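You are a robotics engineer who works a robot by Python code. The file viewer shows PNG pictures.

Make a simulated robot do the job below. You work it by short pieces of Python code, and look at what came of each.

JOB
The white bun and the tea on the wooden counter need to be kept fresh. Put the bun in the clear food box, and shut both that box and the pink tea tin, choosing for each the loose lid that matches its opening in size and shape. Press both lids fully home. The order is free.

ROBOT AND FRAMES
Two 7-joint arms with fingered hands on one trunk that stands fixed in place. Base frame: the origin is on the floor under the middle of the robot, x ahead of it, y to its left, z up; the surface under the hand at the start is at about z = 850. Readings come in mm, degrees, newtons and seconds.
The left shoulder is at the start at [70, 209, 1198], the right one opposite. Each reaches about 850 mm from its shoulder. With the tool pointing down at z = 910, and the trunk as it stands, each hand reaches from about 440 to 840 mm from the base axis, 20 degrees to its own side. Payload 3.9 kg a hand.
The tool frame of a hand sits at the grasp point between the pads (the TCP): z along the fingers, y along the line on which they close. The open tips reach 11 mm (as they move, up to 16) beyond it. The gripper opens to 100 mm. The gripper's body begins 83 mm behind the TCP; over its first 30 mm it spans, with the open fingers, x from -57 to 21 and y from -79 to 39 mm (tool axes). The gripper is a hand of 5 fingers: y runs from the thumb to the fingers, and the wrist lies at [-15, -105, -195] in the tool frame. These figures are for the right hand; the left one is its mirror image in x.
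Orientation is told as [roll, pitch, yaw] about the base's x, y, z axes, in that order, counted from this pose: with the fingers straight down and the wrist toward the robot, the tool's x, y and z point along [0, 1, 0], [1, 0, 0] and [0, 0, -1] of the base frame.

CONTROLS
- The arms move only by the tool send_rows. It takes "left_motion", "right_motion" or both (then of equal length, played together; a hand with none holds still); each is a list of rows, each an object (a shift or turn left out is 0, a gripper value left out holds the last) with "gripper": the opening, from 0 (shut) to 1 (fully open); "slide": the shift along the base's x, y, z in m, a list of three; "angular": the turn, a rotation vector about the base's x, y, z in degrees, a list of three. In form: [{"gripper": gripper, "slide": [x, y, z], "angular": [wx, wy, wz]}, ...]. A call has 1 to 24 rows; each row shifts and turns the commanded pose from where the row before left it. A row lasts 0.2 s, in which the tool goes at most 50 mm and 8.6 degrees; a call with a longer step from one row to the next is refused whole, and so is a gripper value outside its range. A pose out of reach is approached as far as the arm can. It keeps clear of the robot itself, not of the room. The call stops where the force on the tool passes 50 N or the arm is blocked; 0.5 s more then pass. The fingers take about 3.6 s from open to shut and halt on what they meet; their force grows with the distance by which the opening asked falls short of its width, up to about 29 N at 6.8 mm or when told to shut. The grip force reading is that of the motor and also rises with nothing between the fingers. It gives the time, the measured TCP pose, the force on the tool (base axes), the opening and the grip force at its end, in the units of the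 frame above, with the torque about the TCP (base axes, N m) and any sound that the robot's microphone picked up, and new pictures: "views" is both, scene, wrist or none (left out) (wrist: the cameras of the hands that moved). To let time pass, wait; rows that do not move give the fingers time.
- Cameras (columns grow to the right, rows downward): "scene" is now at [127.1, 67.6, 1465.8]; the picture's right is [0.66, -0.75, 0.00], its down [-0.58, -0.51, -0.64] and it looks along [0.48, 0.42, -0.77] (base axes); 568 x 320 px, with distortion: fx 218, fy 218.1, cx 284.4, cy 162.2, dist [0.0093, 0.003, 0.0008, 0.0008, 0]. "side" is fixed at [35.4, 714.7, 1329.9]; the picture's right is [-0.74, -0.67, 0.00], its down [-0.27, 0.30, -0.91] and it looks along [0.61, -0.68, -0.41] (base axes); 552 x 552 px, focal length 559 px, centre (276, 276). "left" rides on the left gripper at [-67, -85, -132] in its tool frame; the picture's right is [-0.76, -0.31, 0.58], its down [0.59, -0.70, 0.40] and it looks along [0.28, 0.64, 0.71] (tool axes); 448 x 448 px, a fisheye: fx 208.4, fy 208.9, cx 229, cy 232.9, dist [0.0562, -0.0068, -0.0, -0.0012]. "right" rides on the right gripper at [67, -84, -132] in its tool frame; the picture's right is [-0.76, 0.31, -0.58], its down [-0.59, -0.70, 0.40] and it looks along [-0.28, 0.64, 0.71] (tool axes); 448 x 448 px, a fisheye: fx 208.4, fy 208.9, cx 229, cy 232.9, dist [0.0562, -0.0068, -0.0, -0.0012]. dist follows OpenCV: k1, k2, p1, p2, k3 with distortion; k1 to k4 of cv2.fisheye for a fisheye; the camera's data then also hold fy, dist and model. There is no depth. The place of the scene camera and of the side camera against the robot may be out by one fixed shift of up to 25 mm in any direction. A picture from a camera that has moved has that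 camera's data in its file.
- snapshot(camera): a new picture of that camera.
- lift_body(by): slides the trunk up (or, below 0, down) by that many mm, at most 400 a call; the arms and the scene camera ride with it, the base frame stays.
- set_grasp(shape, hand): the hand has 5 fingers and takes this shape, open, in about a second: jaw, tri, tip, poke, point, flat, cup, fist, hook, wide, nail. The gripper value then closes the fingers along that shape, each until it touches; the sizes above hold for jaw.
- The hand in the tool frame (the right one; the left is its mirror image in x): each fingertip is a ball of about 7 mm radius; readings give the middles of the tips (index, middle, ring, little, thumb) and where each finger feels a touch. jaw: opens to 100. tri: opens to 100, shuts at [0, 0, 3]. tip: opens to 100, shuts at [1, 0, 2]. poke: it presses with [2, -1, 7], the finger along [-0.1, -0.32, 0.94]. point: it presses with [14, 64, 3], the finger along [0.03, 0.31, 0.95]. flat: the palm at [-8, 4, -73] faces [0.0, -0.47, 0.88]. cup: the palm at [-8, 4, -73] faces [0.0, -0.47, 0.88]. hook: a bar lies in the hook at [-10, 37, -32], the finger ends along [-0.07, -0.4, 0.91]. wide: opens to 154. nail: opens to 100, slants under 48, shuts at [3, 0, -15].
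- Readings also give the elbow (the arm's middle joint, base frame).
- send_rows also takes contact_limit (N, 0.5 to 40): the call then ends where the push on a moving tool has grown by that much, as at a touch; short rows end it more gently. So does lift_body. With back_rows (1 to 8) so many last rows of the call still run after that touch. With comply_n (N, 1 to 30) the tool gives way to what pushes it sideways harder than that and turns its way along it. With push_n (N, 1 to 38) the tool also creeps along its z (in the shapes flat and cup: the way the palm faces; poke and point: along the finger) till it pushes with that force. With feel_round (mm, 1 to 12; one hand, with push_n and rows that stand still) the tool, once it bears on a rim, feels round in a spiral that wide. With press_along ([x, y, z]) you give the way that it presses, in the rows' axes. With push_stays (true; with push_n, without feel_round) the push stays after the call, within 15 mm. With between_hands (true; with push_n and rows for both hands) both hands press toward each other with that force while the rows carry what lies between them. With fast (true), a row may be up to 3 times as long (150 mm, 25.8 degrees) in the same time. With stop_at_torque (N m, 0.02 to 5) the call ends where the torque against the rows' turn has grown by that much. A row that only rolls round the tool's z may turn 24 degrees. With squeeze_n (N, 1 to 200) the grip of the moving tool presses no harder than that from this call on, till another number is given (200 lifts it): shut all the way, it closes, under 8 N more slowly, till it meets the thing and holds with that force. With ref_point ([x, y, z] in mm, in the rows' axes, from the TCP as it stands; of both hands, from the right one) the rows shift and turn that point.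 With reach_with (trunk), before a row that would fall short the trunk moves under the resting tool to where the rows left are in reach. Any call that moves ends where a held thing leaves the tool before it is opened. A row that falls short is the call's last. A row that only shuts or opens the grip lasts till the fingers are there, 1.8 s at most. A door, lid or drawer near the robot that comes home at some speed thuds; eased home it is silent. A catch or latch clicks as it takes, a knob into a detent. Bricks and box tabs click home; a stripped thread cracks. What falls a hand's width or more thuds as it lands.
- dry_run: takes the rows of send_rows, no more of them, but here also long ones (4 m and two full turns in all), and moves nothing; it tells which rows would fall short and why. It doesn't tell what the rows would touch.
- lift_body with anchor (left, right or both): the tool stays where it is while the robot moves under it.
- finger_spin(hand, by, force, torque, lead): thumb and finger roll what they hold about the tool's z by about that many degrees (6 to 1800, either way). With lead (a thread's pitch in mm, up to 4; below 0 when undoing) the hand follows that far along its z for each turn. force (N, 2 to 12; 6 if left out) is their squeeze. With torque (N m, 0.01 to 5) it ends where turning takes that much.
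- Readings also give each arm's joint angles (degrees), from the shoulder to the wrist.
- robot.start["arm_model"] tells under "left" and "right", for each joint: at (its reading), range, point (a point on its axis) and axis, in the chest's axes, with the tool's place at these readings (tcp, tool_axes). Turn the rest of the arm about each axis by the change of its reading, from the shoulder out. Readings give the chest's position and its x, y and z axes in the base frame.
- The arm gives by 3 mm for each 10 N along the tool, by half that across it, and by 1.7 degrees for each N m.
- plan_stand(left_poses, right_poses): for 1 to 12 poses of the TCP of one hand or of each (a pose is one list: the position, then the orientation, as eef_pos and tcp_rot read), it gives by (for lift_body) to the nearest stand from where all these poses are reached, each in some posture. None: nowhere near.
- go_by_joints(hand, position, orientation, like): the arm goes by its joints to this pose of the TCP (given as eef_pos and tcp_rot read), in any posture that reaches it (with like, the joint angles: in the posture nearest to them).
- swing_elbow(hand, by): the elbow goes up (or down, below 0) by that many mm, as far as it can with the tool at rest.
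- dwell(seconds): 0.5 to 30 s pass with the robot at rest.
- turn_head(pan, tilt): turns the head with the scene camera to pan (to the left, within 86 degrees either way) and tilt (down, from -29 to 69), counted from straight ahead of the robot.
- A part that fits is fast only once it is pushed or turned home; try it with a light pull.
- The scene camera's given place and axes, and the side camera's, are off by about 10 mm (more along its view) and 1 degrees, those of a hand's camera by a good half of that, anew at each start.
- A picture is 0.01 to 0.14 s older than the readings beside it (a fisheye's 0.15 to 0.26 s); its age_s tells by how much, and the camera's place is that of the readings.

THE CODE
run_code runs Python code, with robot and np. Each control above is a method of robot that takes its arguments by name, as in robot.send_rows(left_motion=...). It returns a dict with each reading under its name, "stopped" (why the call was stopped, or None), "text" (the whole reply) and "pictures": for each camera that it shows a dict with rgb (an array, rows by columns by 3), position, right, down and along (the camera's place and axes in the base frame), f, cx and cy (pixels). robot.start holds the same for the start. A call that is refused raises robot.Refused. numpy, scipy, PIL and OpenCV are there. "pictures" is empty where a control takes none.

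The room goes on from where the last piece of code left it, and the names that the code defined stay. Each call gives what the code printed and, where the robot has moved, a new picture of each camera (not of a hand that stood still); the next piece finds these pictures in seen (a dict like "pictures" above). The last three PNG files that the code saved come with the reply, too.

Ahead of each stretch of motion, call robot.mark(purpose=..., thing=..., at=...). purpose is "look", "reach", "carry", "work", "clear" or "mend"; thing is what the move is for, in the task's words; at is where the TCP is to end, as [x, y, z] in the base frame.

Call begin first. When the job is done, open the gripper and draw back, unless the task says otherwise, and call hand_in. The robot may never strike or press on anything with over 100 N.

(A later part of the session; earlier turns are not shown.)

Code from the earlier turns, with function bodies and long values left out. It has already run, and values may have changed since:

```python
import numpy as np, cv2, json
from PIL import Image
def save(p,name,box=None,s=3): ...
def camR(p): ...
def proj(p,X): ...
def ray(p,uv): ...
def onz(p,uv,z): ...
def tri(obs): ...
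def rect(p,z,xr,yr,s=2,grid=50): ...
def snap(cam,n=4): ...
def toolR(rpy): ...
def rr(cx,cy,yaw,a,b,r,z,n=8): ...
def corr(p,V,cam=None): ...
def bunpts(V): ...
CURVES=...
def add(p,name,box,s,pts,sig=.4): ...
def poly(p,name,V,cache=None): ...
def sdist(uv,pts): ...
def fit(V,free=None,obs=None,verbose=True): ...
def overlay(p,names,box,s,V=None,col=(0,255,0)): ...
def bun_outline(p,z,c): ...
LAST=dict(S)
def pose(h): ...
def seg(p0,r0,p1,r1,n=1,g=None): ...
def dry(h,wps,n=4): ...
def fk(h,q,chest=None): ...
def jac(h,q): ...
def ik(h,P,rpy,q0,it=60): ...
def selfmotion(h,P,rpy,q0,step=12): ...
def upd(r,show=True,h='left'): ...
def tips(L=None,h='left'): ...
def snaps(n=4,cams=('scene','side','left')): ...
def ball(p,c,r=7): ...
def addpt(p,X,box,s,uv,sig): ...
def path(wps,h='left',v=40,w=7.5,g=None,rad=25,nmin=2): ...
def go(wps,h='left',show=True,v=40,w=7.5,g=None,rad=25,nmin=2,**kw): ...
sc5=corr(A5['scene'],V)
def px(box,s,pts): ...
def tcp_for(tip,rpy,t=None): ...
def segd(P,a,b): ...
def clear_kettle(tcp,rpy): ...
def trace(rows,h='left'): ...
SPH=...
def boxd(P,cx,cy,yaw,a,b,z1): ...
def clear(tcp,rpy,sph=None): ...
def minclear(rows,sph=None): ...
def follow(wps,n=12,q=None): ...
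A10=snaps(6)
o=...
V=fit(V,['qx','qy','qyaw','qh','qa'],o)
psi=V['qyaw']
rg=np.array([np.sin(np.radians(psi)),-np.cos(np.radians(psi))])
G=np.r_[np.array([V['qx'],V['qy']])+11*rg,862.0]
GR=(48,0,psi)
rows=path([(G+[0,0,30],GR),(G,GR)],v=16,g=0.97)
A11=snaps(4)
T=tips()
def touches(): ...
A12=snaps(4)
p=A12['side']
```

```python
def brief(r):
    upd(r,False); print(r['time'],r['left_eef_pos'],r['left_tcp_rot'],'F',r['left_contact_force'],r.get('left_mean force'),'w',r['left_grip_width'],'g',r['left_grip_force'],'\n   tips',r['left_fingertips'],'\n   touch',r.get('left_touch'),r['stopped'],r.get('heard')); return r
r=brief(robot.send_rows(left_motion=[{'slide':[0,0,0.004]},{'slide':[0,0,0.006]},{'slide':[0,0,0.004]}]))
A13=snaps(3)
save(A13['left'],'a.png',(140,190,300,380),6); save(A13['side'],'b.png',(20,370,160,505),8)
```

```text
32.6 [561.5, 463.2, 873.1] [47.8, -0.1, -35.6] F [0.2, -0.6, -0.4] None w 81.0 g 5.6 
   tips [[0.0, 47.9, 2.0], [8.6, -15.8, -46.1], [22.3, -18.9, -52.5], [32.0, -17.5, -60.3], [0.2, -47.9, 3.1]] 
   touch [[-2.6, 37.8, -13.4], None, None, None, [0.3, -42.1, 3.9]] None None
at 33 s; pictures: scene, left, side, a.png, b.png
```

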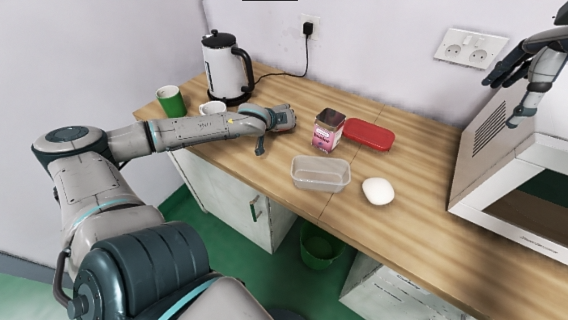

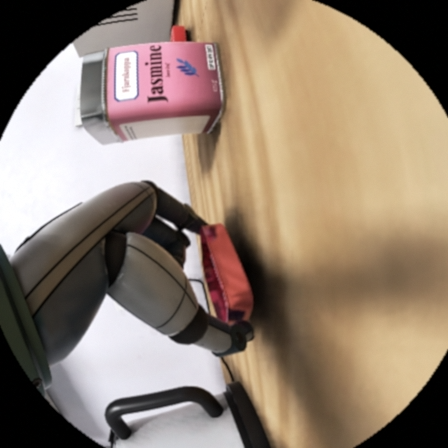

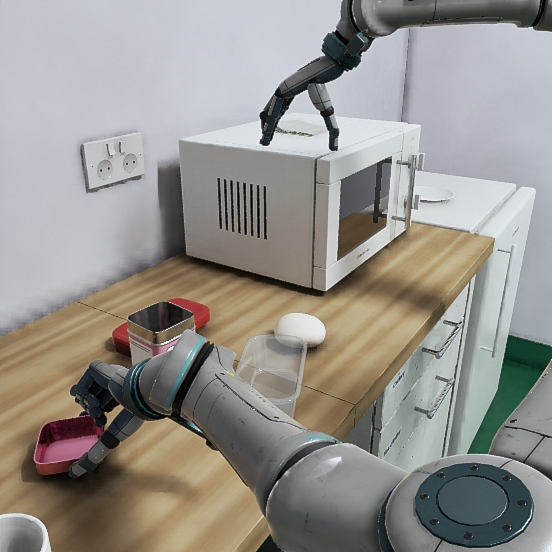

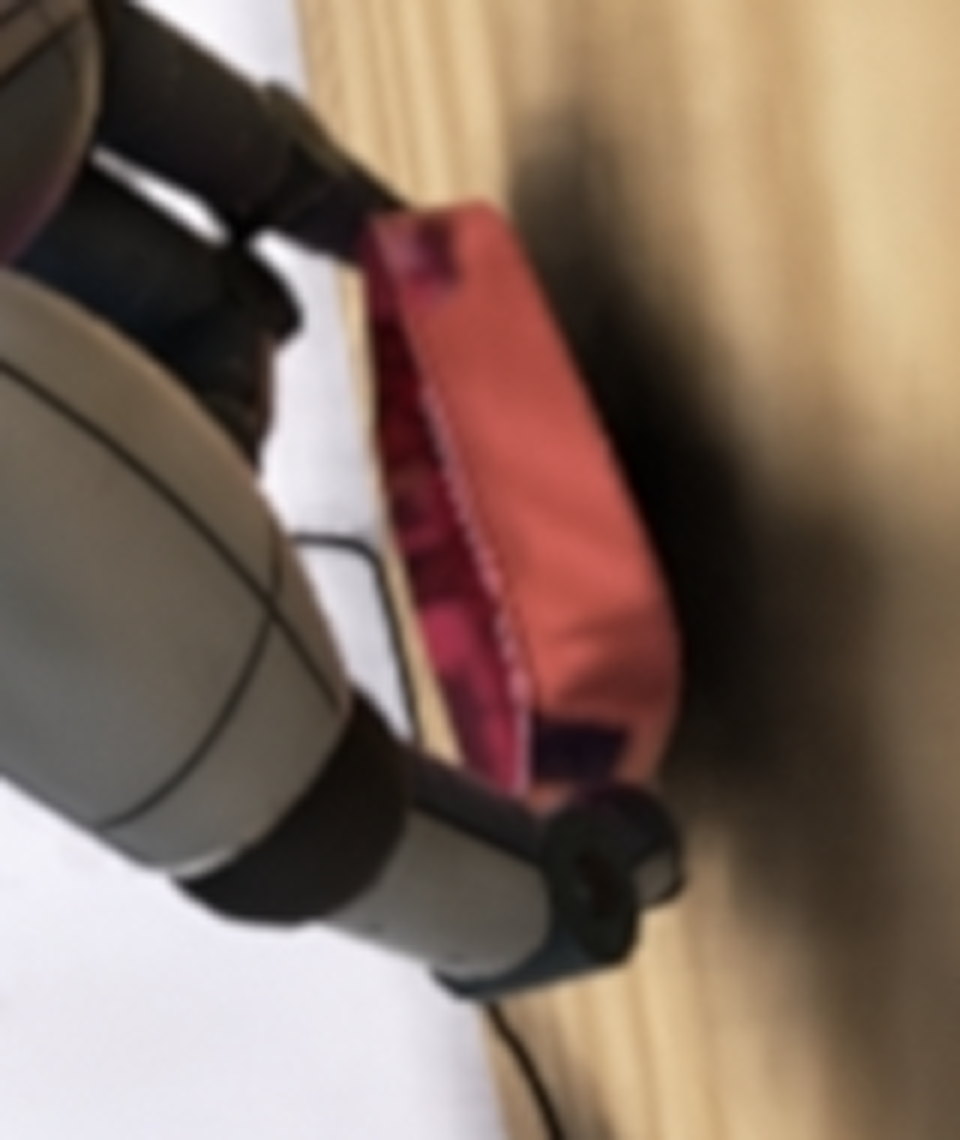

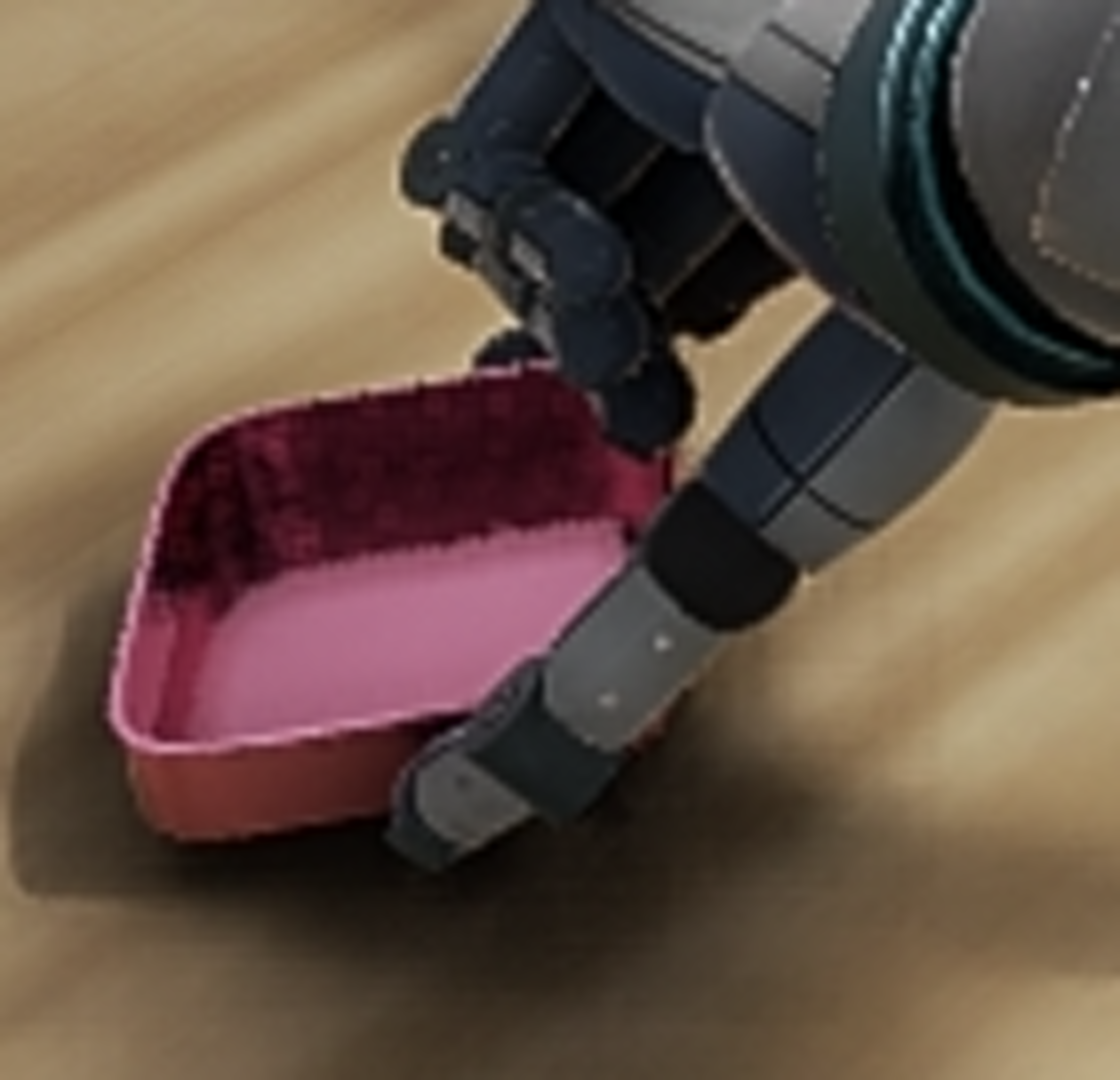

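```python
LIDT=(np.vstack([CURVES['q_top'](V),CURVES['q_bot'](V)])-np.array([561,463,860]))@toolR((47.8,0,-35.5))
def rows_from(poses,h='left'):
    p,r=pose(h); rows=[]
    for p1,r1 in poses: rows+=seg(p,r,p1,r1); p,r=np.array(p1,float),r1
    return [{k:[float(a) for a in v] for k,v in w.items()} for w in rows]
P,R_=pose('left'); n=23; poses=[]
wt=np.ones(n); wt[0]=.6; wt[-1]=.4; u=np.cumsum(wt)/wt.sum()
for t in u:
    ro=R_[0]+(-72-R_[0])*t; ya=R_[2]+(55-R_[2])*t; rp=(ro,0,ya)
    low=(LIDT@toolR(rp).T)[:,2].min()
    poses.append([np.array([P[0]+(625-P[0])*t**1.5,P[1]+(455-P[1])*t,P[2]+(912-P[2])*(1-(1-t)**2.5)]),rp])
rows=rows_from(poses); print(max(np.linalg.norm(w['angular']) for w in rows),minclear(rows))
q=np.array(LAST['left_joint angles'])
for p,rp in poses:
    q,pts,ok=ik('left',p,rp,q); print(p,np.round(rp),ok,np.round(q),np.round(pts[3]),np.round(pts[5]),'lid low',round(p[2]+(LIDT@toolR(rp).T)[:,2].min()-850.5),clear(p,rp)['top'])
print(robot.dry_run(left_motion=rows)['text'])
```

```text
6.826391999668514 {'handle': 86, 'kettle': 124, 'mug': 34, 'tin': 50, 'box': 52, 'top': 17}
[561.8 463.  875.7] [ 45.   0. -33.] True [ 138.   94.   28.  111. -131.  -41.    8.] [  84.  497. 1095.] [ 405.  415. 1025.] lid low 14 27
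[562.7 462.6 879.8] [ 39.   0. -29.] True [ 139.   91.   29.  109. -123.  -44.   11.] [  95.  497. 1108.] [ 417.  416. 1041.] lid low 13 32
[564.1 462.2 883.6] [ 34.   0. -25.] True [ 139.   88.   30.  107. -115.  -47.   13.] [ 106.  496. 1120.] [ 428.  420. 1054.] lid low 12 37
[565.7 461.9 887.1] [ 28.   0. -21.] True [ 139.   85.   30.  104. -107.  -48.   16.] [ 115.  494. 1131.] [ 439.  425. 1066.] lid low 12 42
[567.6 461.5 890.4] [ 23.   0. -17.] True [ 139.   83.   30.  102. -100.  -49.   18.] [ 123.  492. 1140.] [ 449.  433. 1076.] lid low 11 46
[569.7 461.1 893.3] [ 17.   0. -13.] True [139.  81.  31.  99. -93. -50.  19.] [ 129.  490. 1148.] [ 458.  441. 1084.] lid low 10 49
[571.9 460.7 896.1] [12.  0. -8.] True [139.  79.  31.  96. -87. -50.  21.] [ 134.  489. 1153.] [ 464.  451. 1090.] lid low 9 53
[574.4 460.4 898.5] [ 6.  0. -4.] True [138.  78.  32.  93. -81. -50.  22.] [ 138.  487. 1156.] [ 469.  461. 1094.] lid low 8 55
[577.  460.  900.7] [ 1.  0. -0.] True [137.  78.  32.  91. -76. -49.  24.] [ 140.  487. 1157.] [ 472.  472. 1096.] lid low 8 58
[579.8 459.6 902.7] [-4.  0.  4.] True [137.  78.  33.  89. -72. -49.  26.] [ 140.  487. 1156.] [ 473.  482. 1096.] lid low 7 60
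[582.7 459.2 904.5] [-10.   0.   8.] True [136.  78.  33.  88. -68. -47.  28.] [ 139.  487. 1154.] [ 472.  492. 1094.] lid low 7 61
[585.8 458.9 906. ] [-15.   0.  12.] True [135.  79.  33.  87. -65. -46.  30.] [ 137.  488. 1151.] [ 469.  501. 1090.] lid low 7 62
[589.  458.5 907.4] [-21.   0.  16.] True [135.  80.  33.  86. -63. -44.  32.] [ 133.  490. 1146.] [ 465.  509. 1084.] lid low 7 61
[592.4 458.1 908.5] [-26.   0.  20.] True [135.  82.  34.  86. -62. -41.  34.] [ 128.  491. 1141.] [ 459.  515. 1077.] lid low 7 57
[595.8 457.8 909.4] [-32.   0.  25.] True [134.  84.  33.  87. -62. -37.  37.] [ 122.  493. 1135.] [ 452.  519. 1067.] lid low 8 52
[599.4 457.4 910.2] [-37.   0.  29.] True [134.  85.  33.  88. -62. -33.  40.] [ 116.  494. 1128.] [ 445.  521. 1057.] lid low 9 48
[603.1 457.  910.8] [-43.   0.  33.] True [134.  87.  33.  89. -64. -28.  43.] [ 109.  495. 1121.] [ 437.  520. 1044.] lid low 10 43
[606.9 456.6 911.3] [-48.   0.  37.] True [133.  89.  32.  91. -67. -21.  47.] [ 103.  496. 1115.] [ 430.  518. 1030.] lid low 10 38
[610.9 456.3 911.6] [-53.   0.  41.] True [133.  90.  31.  92. -73. -14.  54.] [  99.  496. 1110.] [ 423.  512. 1015.] lid low 11 33
[614.9 455.9 911.8] [-59.   0.  45.] True [131.  90.  30.  94. -92.  -7.  74.] [  97.  496. 1108.] [ 417.  505. 1000.] lid low 11 28
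[619.  455.5 912. ] [-64.   0.  49.] True [ 162.   97.    2.   95. -138.   -7.  119.] [  88.  495. 1078.] [412. 495. 983.] lid low 13 24
[623.3 455.1 912. ] [-70.   0.  53.] True [ 166.  110.    5.   96. -143.  -12.  118.] [  76.  480. 1019.] [410. 483. 965.] lid low 14 19
[625. 455. 912.] [-72.   0.  55.] True [ 167.  115.    6.   96. -146.  -14.  118.] [ 73. 471. 997.] [409. 478. 958.] lid low 15 17
every row is in reach
left fingertips at the last pose, as now bent (base frame): [[653.0, 493.0, 911.0], [577.0, 468.0, 919.0], [566.0, 472.0, 907.0], [559.0, 479.0, 901.0], [599.0, 414.0, 912.0]]
at 33 s; pictures: scene, side
```

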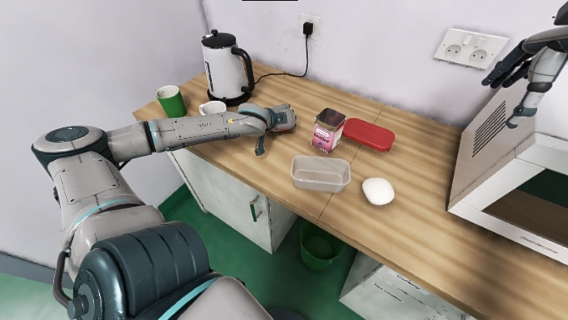

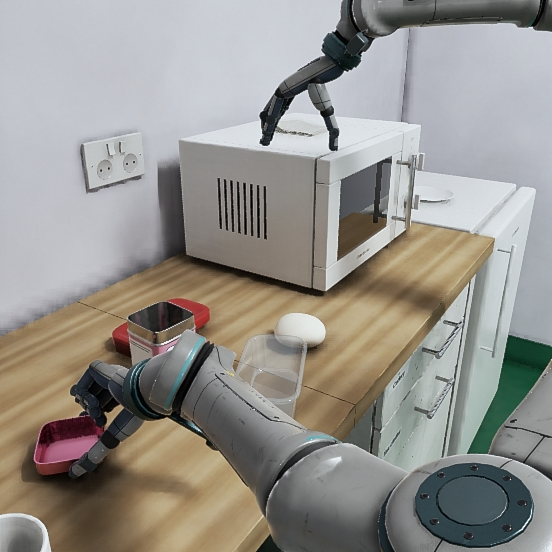

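```python
def flip(yaw1,P1,roll1=-74):
    poses=[]
    for t in u:
        rp=(R_[0]+(roll1-R_[0])*t,0,R_[2]+(yaw1-R_[2])*t)
        poses.append([np.array([P[0]+(P1[0]-P[0])*t**1.5,P[1]+(P1[1]-P[1])*t,P[2]+(P1[2]-P[2])*(1-(1-t)**2.5)+8*np.sin(np.pi*t)]),rp])
    return poses
for yaw1,P1 in [(70,(620,475,911)),(80,(620,490,911)),(90,(620,500,911))]:
    poses=flip(yaw1,P1); rows=rows_from(poses); print(yaw1,max(np.linalg.norm(w['angular']) for w in rows),minclear(rows))
    q=np.array(LAST['left_joint angles'])
    for i,(p,rp) in enumerate(poses):
        q,pts,ok=ik('left',p,rp,q)
        if i>13 and i%2==0: print('  ',p,np.round(rp),ok,np.round(q),np.round(pts[3]),np.round(pts[5]))
    print(robot.dry_run(left_motion=rows)['text'])
```

```text
70 7.326212563668207 {'handle': 81, 'kettle': 115, 'mug': 52, 'tin': 50, 'box': 52, 'top': 15}
   [593.1 471.  915.5] [-33.   0.  34.] True [139.  88.  32.  92. -81. -39.  60.] [ 105.  496. 1121.] [ 439.  509. 1071.]
   [599.8 472.1 915.4] [-44.   0.  44.] True [139.  93.  32.  95. -95. -30.  77.] [  89.  497. 1102.] [ 422.  504. 1045.]
   [607.  473.2 914.4] [-55.   0.  54.] True [ 140.   96.   27.   99. -128.  -22.  114.] [  79.  496. 1088.] [ 409.  488. 1013.]
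   [614.5 474.2 912.6] [-66.   0.  63.] True [ 159.  105.    9.  102. -164.  -27.  151.] [  71.  487. 1042.] [402. 463. 977.]
   [620. 475. 911.] [-74.   0.  70.] False [ 170.  135.   13.  102. -164.  -32.  128.] [ 64. 418. 918.] [400. 442. 944.]
every row is in reach
left fingertips at the last pose, as now bent (base frame): [[637.0, 519.0, 910.0], [570.0, 475.0, 916.0], [558.0, 476.0, 904.0], [550.0, 481.0, 897.0], [605.0, 428.0, 911.0]]
80 7.631518917511517 {'handle': 78, 'kettle': 110, 'mug': 52, 'tin': 51, 'box': 51, 'top': 15}
   [593.1 481.  915.5] [-33.   0.  41.] True [140.  90.  32.  94. -92. -41.  74.] [ 101.  496. 1116.] [ 436.  501. 1071.]
   [599.8 483.4 915.4] [-44.   0.  52.] True [ 140.   94.   31.   98. -111.  -34.   98.] [  86.  497. 1098.] [ 420.  492. 1045.]
   [607.  485.9 914.4] [-55.   0.  62.] True [ 143.   97.   24.  102. -142.  -32.  136.] [  79.  496. 1086.] [ 409.  472. 1013.]
   [614.5 488.3 912.6] [-66.   0.  73.] False [ 165.  112.    6.  104. -164.  -41.  154.] [  72.  477. 1010.] [407. 443. 977.]
   [620. 490. 911.] [-74.   0.  80.] False [ 170.  147.   16.  104. -164.  -43.  129.] [ 57. 372. 880.] [389. 421. 919.]
left hand would fall short: row 22 (row 22: joint 1, 5 at its end (1 is at the shoulder); short by 4.0 mm and 4.0 degrees; another posture of the arm reaches the last pose; with reach_with the robot looks for a place from which the rows are in reach)
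left fingertips at the last pose, as now bent (base frame): [[629.0, 537.0, 911.0], [570.0, 482.0, 916.0], [559.0, 481.0, 904.0], [550.0, 485.0, 897.0], [613.0, 442.0, 911.0]]
90 7.951079973738758 {'handle': 78, 'kettle': 108, 'mug': 54, 'tin': 51, 'box': 32, 'top': 15}
   [593.1 487.6 915.5] [-33.   0.  48.] True [ 141.   90.   32.   96. -101.  -44.   89.] [  99.  496. 1114.] [ 434.  490. 1071.]
   [599.8 491.  915.4] [-44.   0.  59.] True [ 140.   94.   30.  101. -122.  -40.  116.] [  87.  497. 1099.] [ 420.  476. 1045.]
   [607.  494.3 914.4] [-55.   0.  71.] True [ 141.   93.   24.  104. -148.  -42.  154.] [  89.  497. 1098.] [ 413.  451. 1013.]
   [614.5 497.7 912.6] [-66.   0.  82.] False [  78.   87.   80.  105. -164.  -55.  172.] [ 111.  495. 1104.] [416. 422. 978.]
   [620. 500. 911.] [-74.   0.  90.] False [   5.   81.  147.  106. -164.  -63.  172.] [ 100.  490. 1059.] [391. 397. 915.]
left hand would fall short: row 21, 22 (row 21: joint 1, 5 at its end (1 is at the shoulder); short by 2.0 mm and 3.0 degrees; another posture of the arm reaches the last pose; with reach_with the robot looks for a place from which the rows are in reach)
left fingertips at the last pose, as now bent (base frame): [[621.0, 549.0, 911.0], [572.0, 485.0, 916.0], [561.0, 482.0, 904.0], [552.0, 484.0, 897.0], [622.0, 453.0, 911.0]]
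at 33 s; pictures: scene, side
```

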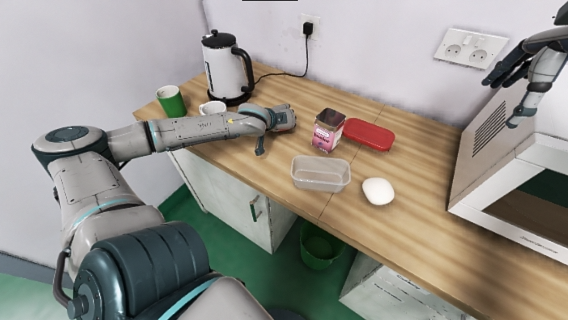

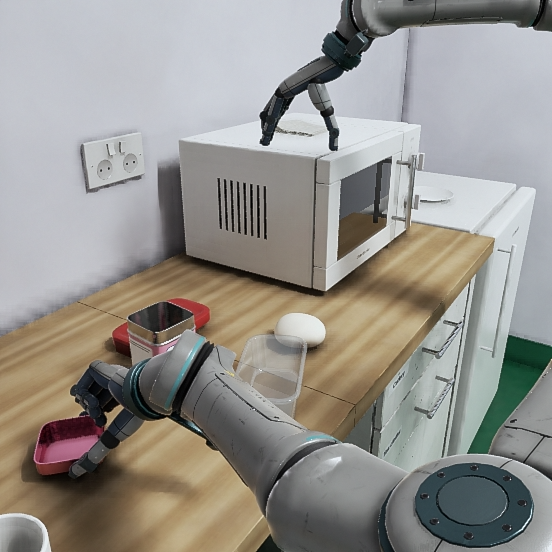

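```python
print('mug',onz(sc5,px((150,40),4,[(270,955-520),(300,970-520),(335,945-520)]),850.5),onz(sc5,px((150,40),4,[(238,865-520),(280,843-520),(322,862-520),(280,893-520)]),955))
for yaw1,P1 in [(25,(690,400,911)),(35,(670,410,911)),(42,(660,425,911)),(48,(650,440,911)),(40,(530,410,911))]:
    poses=flip(yaw1,P1); rows=rows_from(poses); print(yaw1,round(max(np.linalg.norm(w['angular']) for w in rows),1),minclear(rows))
    q=np.array(LAST['left_joint angles'])
    for i,(p,rp) in enumerate(poses):
        q,pts,ok=ik('left',p,rp,q)
        if i>13 and i%2==0: print('  ',p,np.round(rp),ok,np.round(q),np.round(pts[3]),np.round(pts[5]))
    print(robot.dry_run(left_motion=rows)['text'].split('\n')[0])
```

```text
mug [[381.1 628.3 850.5]
 [388.2 591.6 850.5]
 [431.2 592.4 850.5]] [[384.8 638.4 955. ]
 [427.4 635.  955. ]
 [436.2 587.2 955. ]
 [387.3 582.7 955. ]]
25 6.2 {'handle': 78, 'kettle': 89, 'mug': 17, 'tin': 41, 'box': 56, 'top': 15}
   [631.  421.3 915.5] [-33.   0.   5.] True [114.  68.  47.  68. -18. -49.  -2.] [ 194.  468. 1152.] [ 517.  531. 1071.]
   [645.7 415.5 915.4] [-44.   0.  10.] True [106.  68.  52.  64.  -6. -47.  -4.] [ 200.  466. 1138.] [ 516.  541. 1045.]
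   [661.4 409.8 914.4] [-55.   0.  16.] True [ 98.  68.  58.  62.   7. -44.  -9.] [ 204.  465. 1121.] [ 515.  544. 1013.]
   [677.9 404.  912.6] [-66.   0.  21.] True [ 88.  67.  66.  60.  22. -41. -17.] [ 208.  462. 1101.] [513. 538. 977.]
   [690. 400. 911.] [-74.   0.  25.] True [ 80.  66.  73.  59.  34. -40. -24.] [ 211.  459. 1085.] [514. 529. 950.]
every row is in reach
35 6.4 {'handle': 109, 'kettle': 110, 'mug': 14, 'tin': 42, 'box': 55, 'top': 15}
   [620.2 427.9 915.5] [-33.   0.  11.] True [121.  73.  42.  76. -30. -42.   9.] [ 169.  479. 1151.] [ 494.  524. 1071.]
   [632.6 423.1 915.4] [-44.   0.  18.] True [114.  75.  47.  75. -19. -36.   4.] [ 167.  480. 1140.] [ 488.  531. 1045.]
   [645.8 418.2 914.4] [-55.   0.  24.] True [104.  76.  54.  75.  -4. -29.  -5.] [ 165.  482. 1125.] [ 481.  529. 1013.]
   [659.8 413.4 912.6] [-66.   0.  31.] True [ 89.  76.  68.  76.  19. -24. -24.] [ 165.  482. 1105.] [476. 519. 977.]
   [670. 410. 911.] [-74.   0.  35.] True [ 75.  75.  81.  76.  41. -22. -43.] [ 166.  480. 1087.] [474. 507. 950.]
every row is in reach
42 6.6 {'handle': 104, 'kettle': 118, 'mug': 20, 'tin': 49, 'box': 54, 'top': 15}
   [614.8 437.8 915.5] [-33.   0.  16.] True [125.  76.  40.  79. -39. -39.  16.] [ 155.  484. 1149.] [ 481.  523. 1071.]
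   [626.1 434.4 915.4] [-44.   0.  23.] True [119.  78.  43.  80. -29. -31.  13.] [ 150.  486. 1138.] [ 472.  528. 1045.]
   [638.1 430.9 914.4] [-55.   0.  30.] True [109.  80.  50.  81. -14. -21.   2.] [ 145.  488. 1125.] [ 463.  524. 1013.]
   [650.7 427.4 912.6] [-66.   0.  37.] True [ 86.  81.  72.  82.  20. -14. -30.] [ 143.  488. 1104.] [456. 511. 977.]
   [660. 425. 911.] [-74.   0.  42.] True [ 61.  80.  96.  83.  58. -14. -66.] [ 142.  486. 1082.] [454. 497. 950.]
every row is in reach
48 6.7 {'handle': 93, 'kettle': 123, 'mug': 23, 'tin': 50, 'box': 54, 'top': 15}
   [609.3 447.8 915.5] [-33.   0.  20.] True [129.  79.  37.  82. -47. -37.  24.] [ 142.  487. 1146.] [ 470.  524. 1071.]
   [619.5 445.7 915.4] [-44.   0.  27.] True [125.  81.  38.  83. -40. -28.  23.] [ 135.  490. 1135.] [ 459.  527. 1045.]
   [630.3 443.6 914.4] [-55.   0.  35.] True [117.  83.  44.  85. -27. -16.  13.] [ 129.  492. 1124.] [ 447.  521. 1014.]
   [641.7 441.5 912.6] [-66.   0.  43.] True [ 72.  84.  87.  87.  26.  -6. -40.] [ 124.  492. 1099.] [439. 506. 978.]
   [650. 440. 911.] [-74.   0.  48.] True [  24.   80.  137.   88.   92.   -7. -107.] [ 119.  488. 1063.] [437. 490. 950.]
every row is in reach
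40 6.5 {'handle': 125, 'kettle': 156, 'mug': 27, 'tin': 49, 'box': 55, 'top': 15}
   [544.5 427.9 915.5] [-33.   0.  15.] True [142.  98.  35.  96. -62. -51.  31.] [  76.  496. 1086.] [ 413.  516. 1071.]
   [540.9 423.1 915.4] [-44.   0.  21.] True [142. 105.  36.  99. -62. -46.  35.] [  53.  491. 1057.] [ 389.  521. 1045.]
   [537.  418.2 914.4] [-55.   0.  28.] True [142. 113.  36. 102. -63. -38.  37.] [  29.  480. 1028.] [ 364.  517. 1013.]
   [533.  413.4 912.6] [-66.   0.  35.] True [142. 121.  34. 106. -65. -29.  36.] [  6. 463. 996.] [341. 504. 977.]
   [530. 410. 911.] [-74.   0.  40.] True [144. 128.  31. 108. -66. -22.  33.] [ -8. 444. 970.] [326. 489. 950.]
every row is in reach
at 33 s; pictures: scene, side
```

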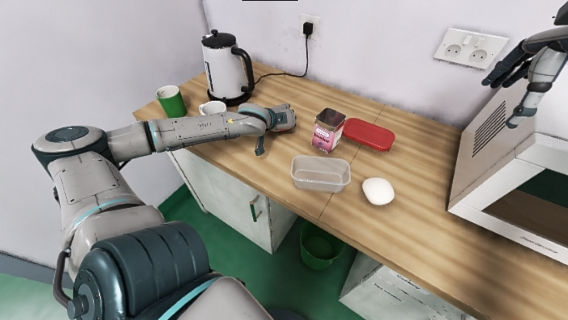

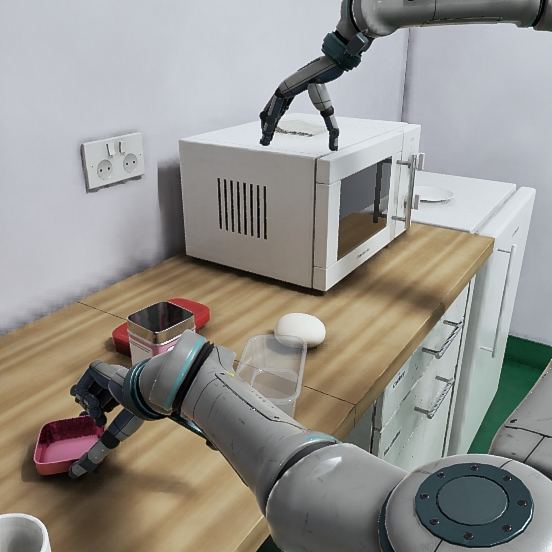

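```python
def clear(tcp,rpy,sph=None):
    sph=sph or SPH
    P=tcp+np.array([s[0] for s in sph],float)@toolR(rpy).T; r=np.array([s[1] for s in sph])
    m=np.c_[np.maximum(np.hypot(P[:,0]-410,P[:,1]-613)-43,0),np.maximum(P[:,2]-957,0)]
    D=dict(handle=segd(P,(598,650,905),(609,662,1040))-13,kettle=segd(P,(578,772,850),(578,772,1080))-92,mug=np.linalg.norm(m,axis=1),
      tin=boxd(P,V['tx'],V['ty'],V['tyaw'],76,76,966),box=boxd(P,V['bx'],V['by'],V['byaw'],92,166,912),top=P[:,2]-850.5)
    return {k:int((v-r).min()) for k,v in D.items()}
poses=flip(40,(555,420,911)); rows=rows_from(poses); print(minclear(rows))
q=np.array(LAST['left_joint angles'])
for p,rp in poses: q,pts,ok=ik('left',p,rp,q)
print(q,pts[3]); d=robot.dry_run(left_motion=rows)['text']; print(d)
if d.startswith('every') and min(minclear(rows).values())>=10:
    robot.mark(purpose='mend',thing='dropped pink tin lid',at=[555,420,911])
    r=upd(robot.send_rows(left_motion=rows))
    A14=snaps(4)
    save(A14['left'],'a.png',(140,190,300,380),6); save(A14['side'],'b.png',(0,320,220,520),5); save(A14['scene'],'c.png',(230,80,350,170),9)
```

```text
{'handle': 114, 'kettle': 144, 'mug': 13, 'tin': 49, 'box': 56, 'top': 15}
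[146.  120.   26.2 102.7 -53.  -17.5  23.5] [ 17.8 464.3 993.7]
every row is in reach
left fingertips at the last pose, as now bent (base frame): [[592.0, 449.0, 911.0], [512.0, 445.0, 916.0], [503.0, 451.0, 904.0], [498.0, 460.0, 897.0], [519.0, 387.0, 911.0]]
time: 37.6
left_eef_pos: [555.0, 419.5, 909.5]
left_tcp_rot: [-73.7, 0.2, 39.7]
left_contact_force: [0.5, -0.5, -0.4]
left_ft_torque: [0.04, 0.01, -0.02]
left_grip_width: 81.7
left_grip_force: 4.3
left_shape: tip
left_fingertips: [[0.0, 47.9, 2.0], [8.4, -15.3, -46.1], [22.3, -18.9, -52.5], [32.1, -17.1, -61.1], [0.2, -47.9, 3.1]]
left_touch: [[-2.1, 37.5, -12.9], -, -, -, [-0.2, -41.9, 3.1]]
left_joint angles: [146.7, 120.8, 26.2, 102.7, -55.7, -18.9, 26.1]
left_elbow: [17.6, 461.4, 991.3]
left joints allow a turn about the tool's z of: [50.0, -140.0]
chest position: [-0.6, -0.2, 1119.0]
at 38 s; pictures: scene, left, side, a.png, b.png, c.png
```

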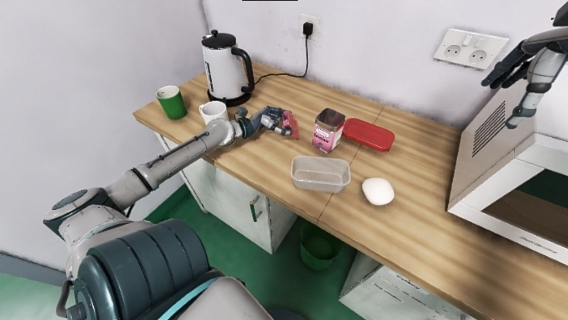

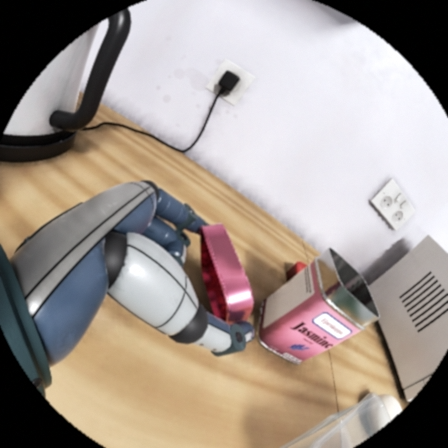

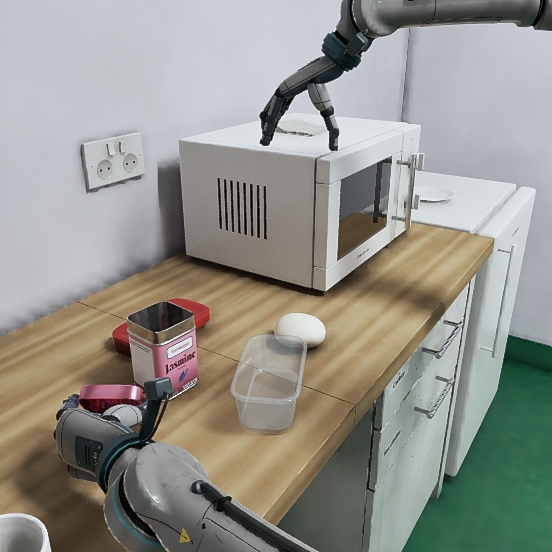

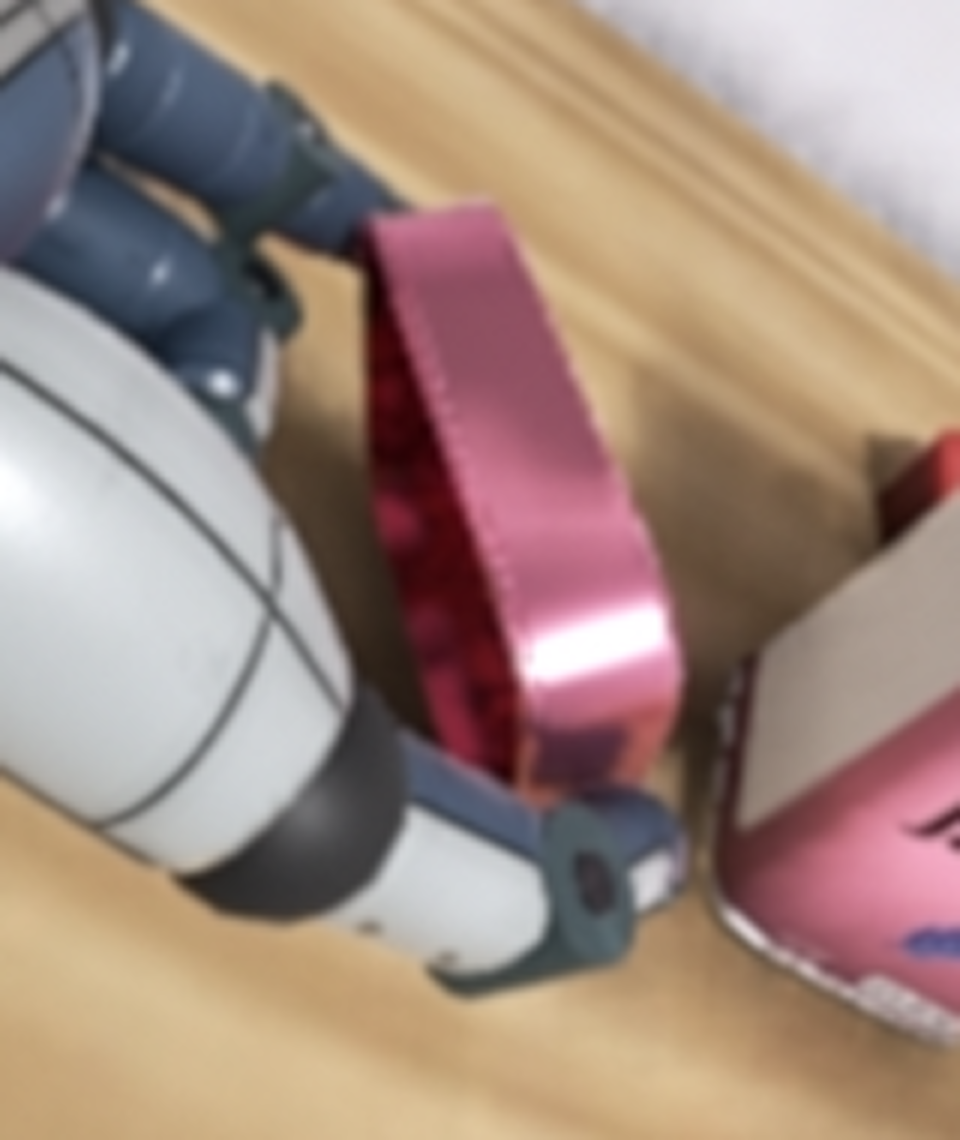

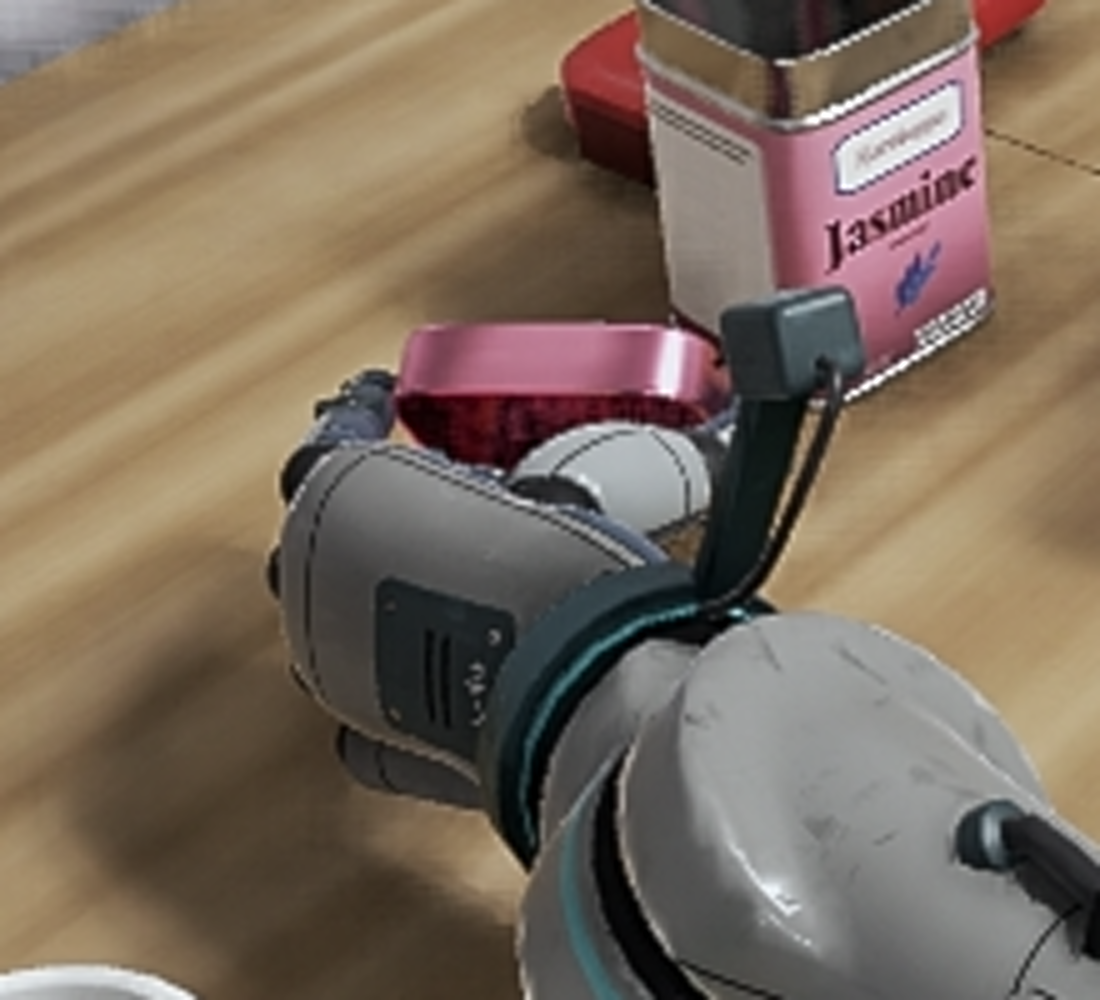

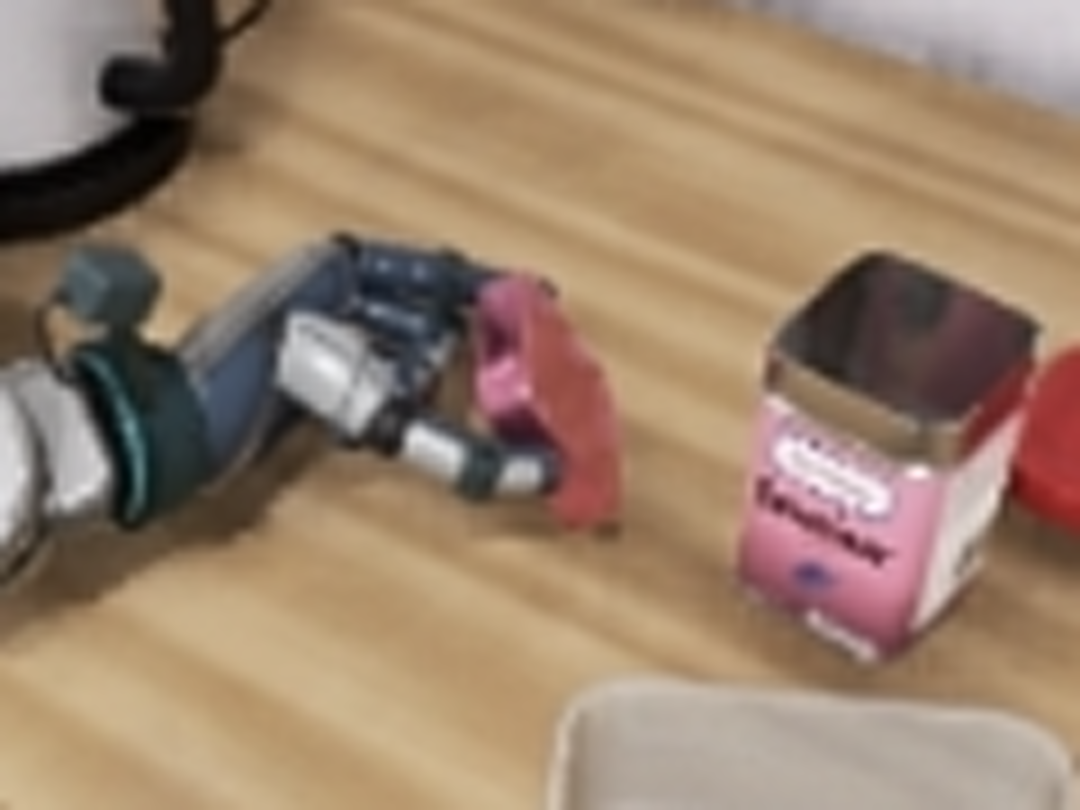

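```python
r=brief(robot.send_rows(left_motion=[{'slide':[0,0,-0.003]}]*3,contact_limit=1.5))
r=brief(robot.send_rows(left_motion=[{'gripper':1.0}])); print(r['text'][-200:])
A15=snaps(3)
save(A15['left'],'a.png',(140,170,320,380),5); save(A15['side'],'b.png',(0,320,220,520),5); save(A15['scene'],'c.png',(230,80,350,170),9)
```

```text
38.5 [555.0, 420.2, 901.4] [-73.7, 0.3, 39.6] F [0.0, -0.1, 0.0] None w 81.7 g 5.1 
   tips [[0.0, 47.9, 2.0], [8.4, -15.3, -46.1], [22.3, -18.9, -52.5], [32.1, -17.1, -61.1], [0.2, -47.9, 3.1]] 
   touch [[-1.5, 38.9, -13.2], None, None, None, [0.1, -41.2, 3.0]] None None
39.8 [555.0, 420.2, 901.9] [-73.7, 0.3, 39.6] F [0.2, 0.2, 0.2] [-0.04, -0.18, -0.07] w 100.1 g 0.0 
   tips [[0.2, 54.7, -1.4], [7.2, -11.9, -33.5], [23.1, -18.8, -42.7], [33.5, -16.6, -51.9], [0.5, -57.9, 3.6]] 
   touch None None None
ol's z of: [40.0, -140.0]
trunk travel left (down, up): [-761.0, 79.0]
chest position: [-0.7, -0.1, 1119.0]
chest axes: [[1.0, 0.0, 0.0], [0.0, 1.0, 0.0], [0.0, 0.0, 1.0]]
head pan, tilt: [41.2, 50.2]
at 40 s; pictures: scene, left, side, a.png, b.png, c.png
```

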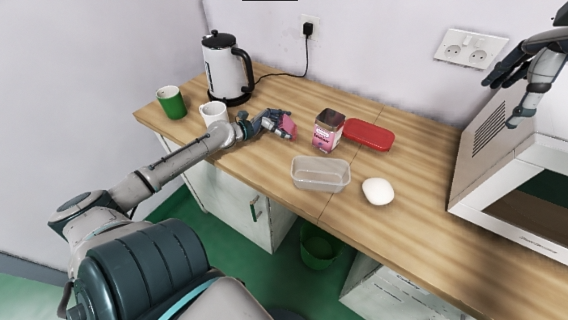

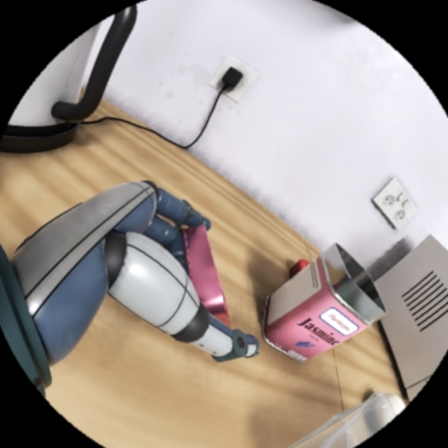

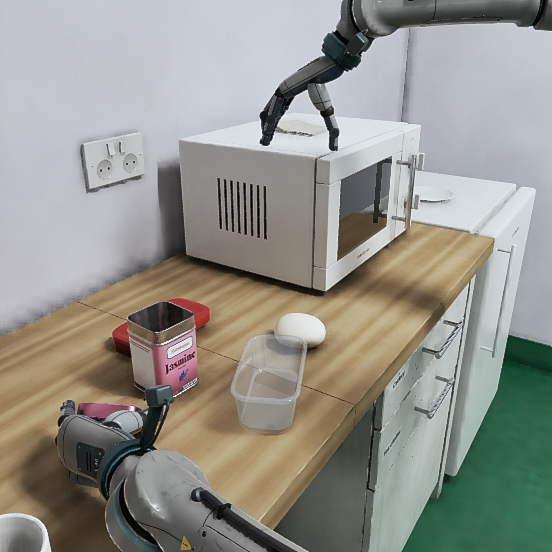

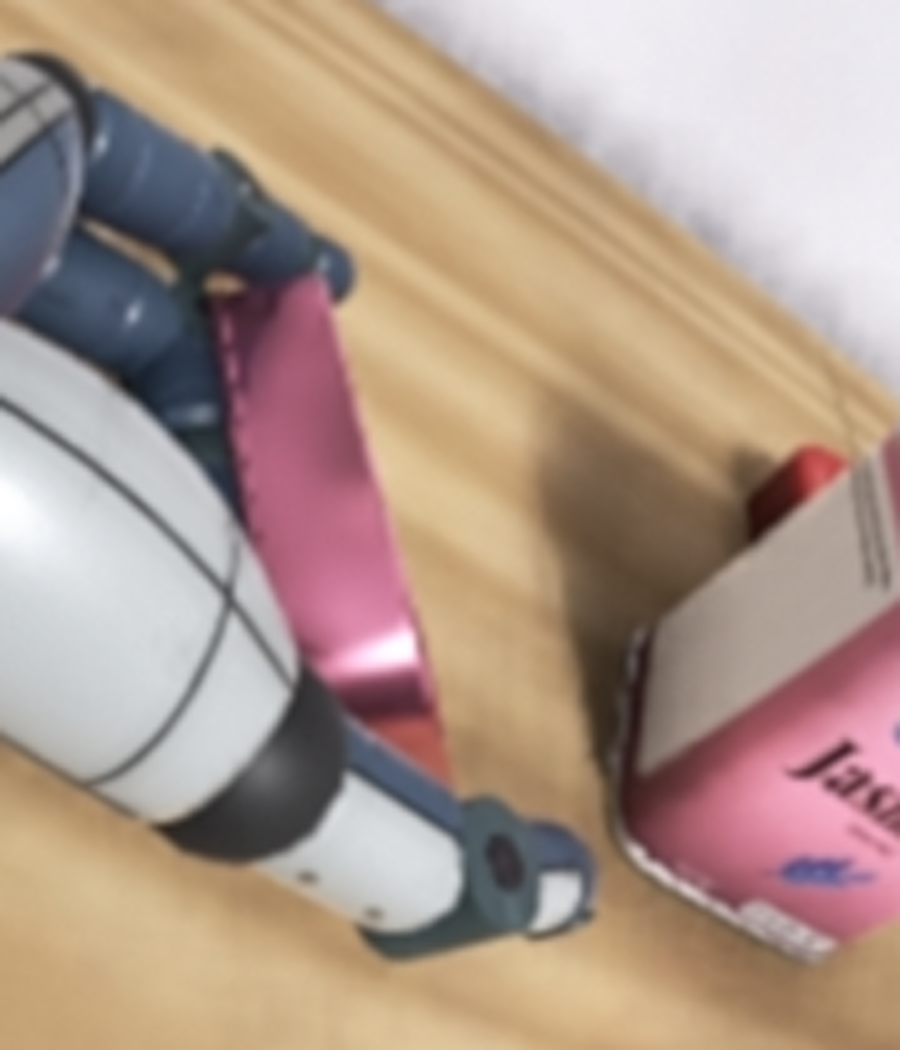

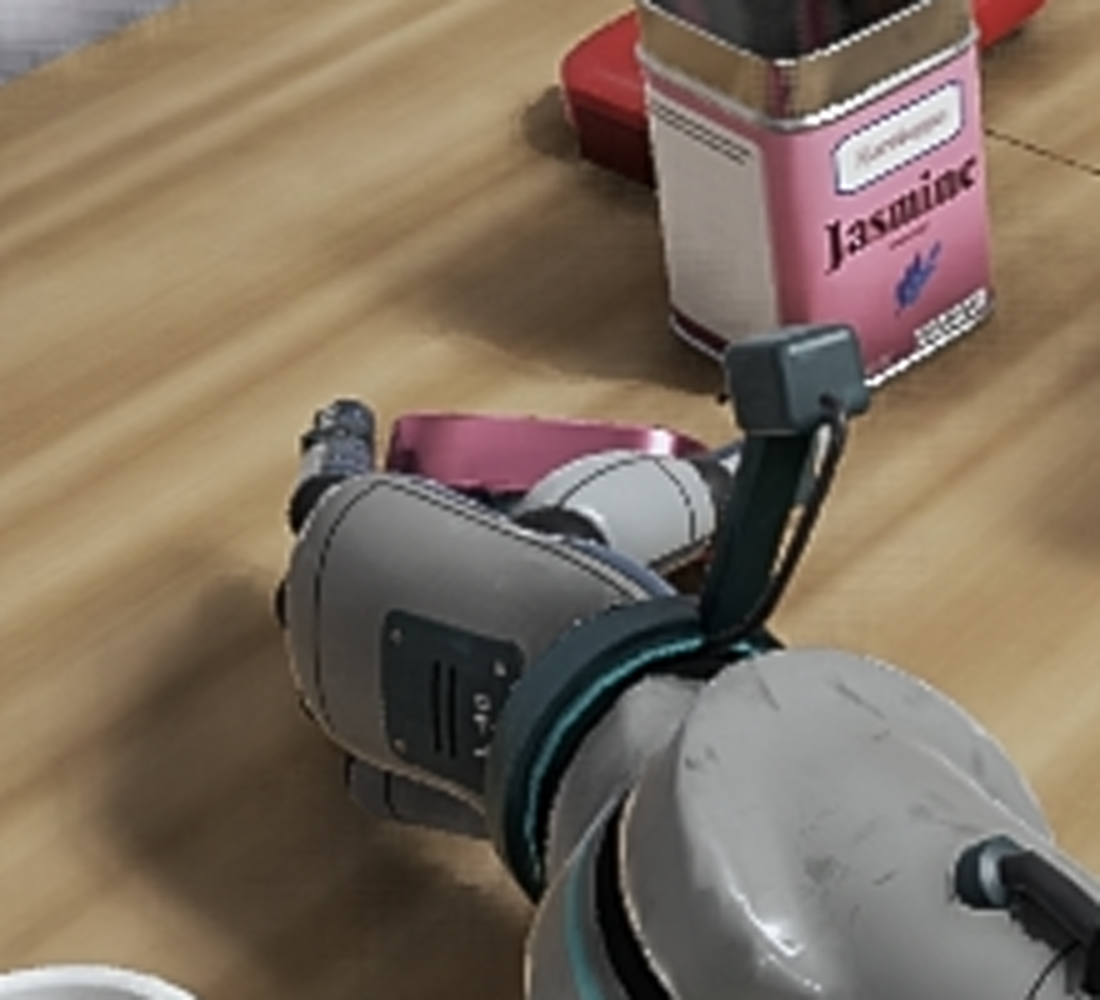

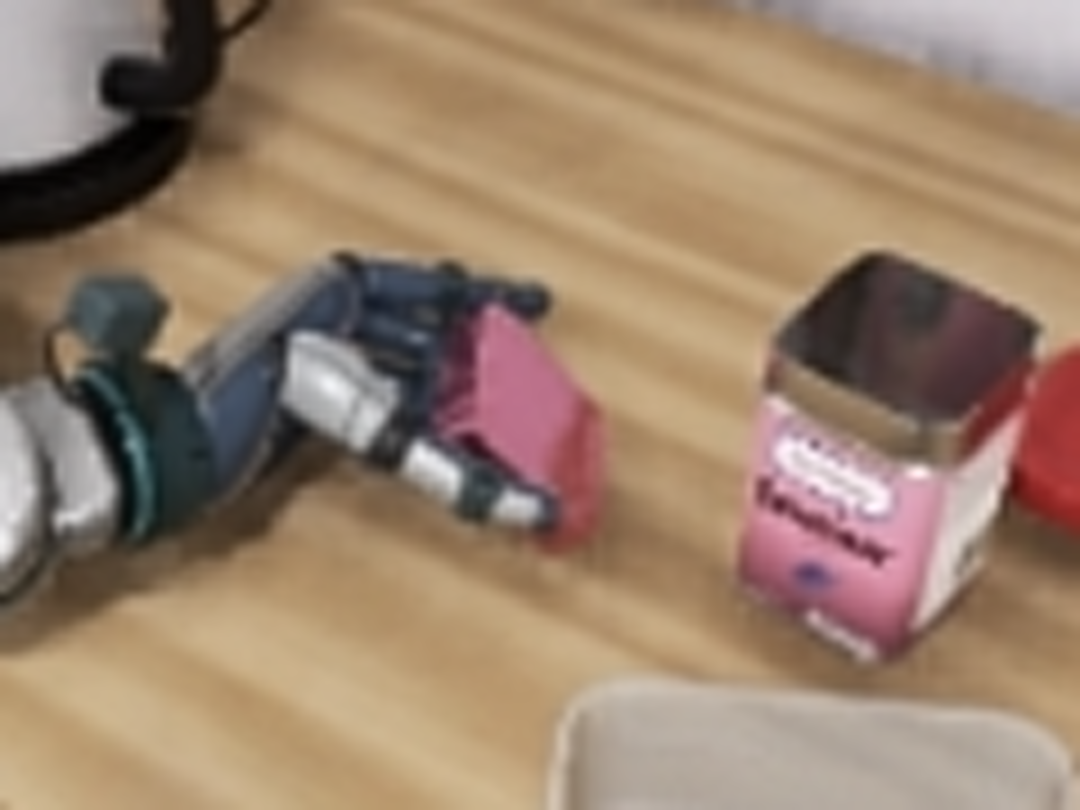

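```python
P,R_=pose('left')
rows=path([(P+[-34,30,0],(-73,0,53))],v=9,w=3); print(len(rows),minclear(rows))
q=np.array(LAST['left_joint angles'])
for p,rp in trace(rows): q,pts,ok=ik('left',p,rp,q)
print(q,pts[3],pts[5]); d=robot.dry_run(left_motion=rows)['text']; print(d)
if d.startswith('every') and minclear(rows)['mug']>=10:
    r=upd(robot.send_rows(left_motion=rows))
    A16=snaps(3)
    save(A16['left'],'a.png',(140,170,320,380),5); save(A16['scene'],'c.png',(230,80,350,170),9)
```

```text
7 {'handle': 143, 'kettle': 167, 'mug': 31, 'tin': 83, 'box': 77, 'top': 6}
[112.7 113.9  44.5 112.1 -61.4   9.1  29.7] [ -12.   480.  1061.2] [305.4 481.1 944.4]
every row is in reach
left fingertips at the last pose, as now bent (base frame): [[552.0, 494.0, 903.0], [485.0, 460.0, 904.0], [471.0, 464.0, 893.0], [463.0, 472.0, 886.0], [487.0, 402.0, 901.0]]
time: 41.7
left_eef_pos: [519.6, 450.3, 901.3]
left_tcp_rot: [-73.1, 0.1, 53.4]
left_contact_force: [-0.5, -0.4, -0.4]
left_ft_torque: [-0.02, 0.0, -0.03]
left_grip_width: 100.1
left_grip_force: 0.1
left_shape: tip
left_fingertips: [[0.2, 54.7, -1.4], [8.1, -11.9, -32.2], [23.4, -17.7, -41.6], [33.6, -15.9, -49.1], [0.5, -57.9, 3.6]]
left_joint angles: [111.0, 113.7, 45.5, 112.7, -61.2, 10.3, 29.3]
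left_elbow: [-13.9, 480.3, 1065.7]
left joints allow a turn about the tool's z of: [0.0, -10.0]
chest position: [-0.8, 0.0, 1118.7]
at 42 s; pictures: scene, left, side, a.png, c.png
```

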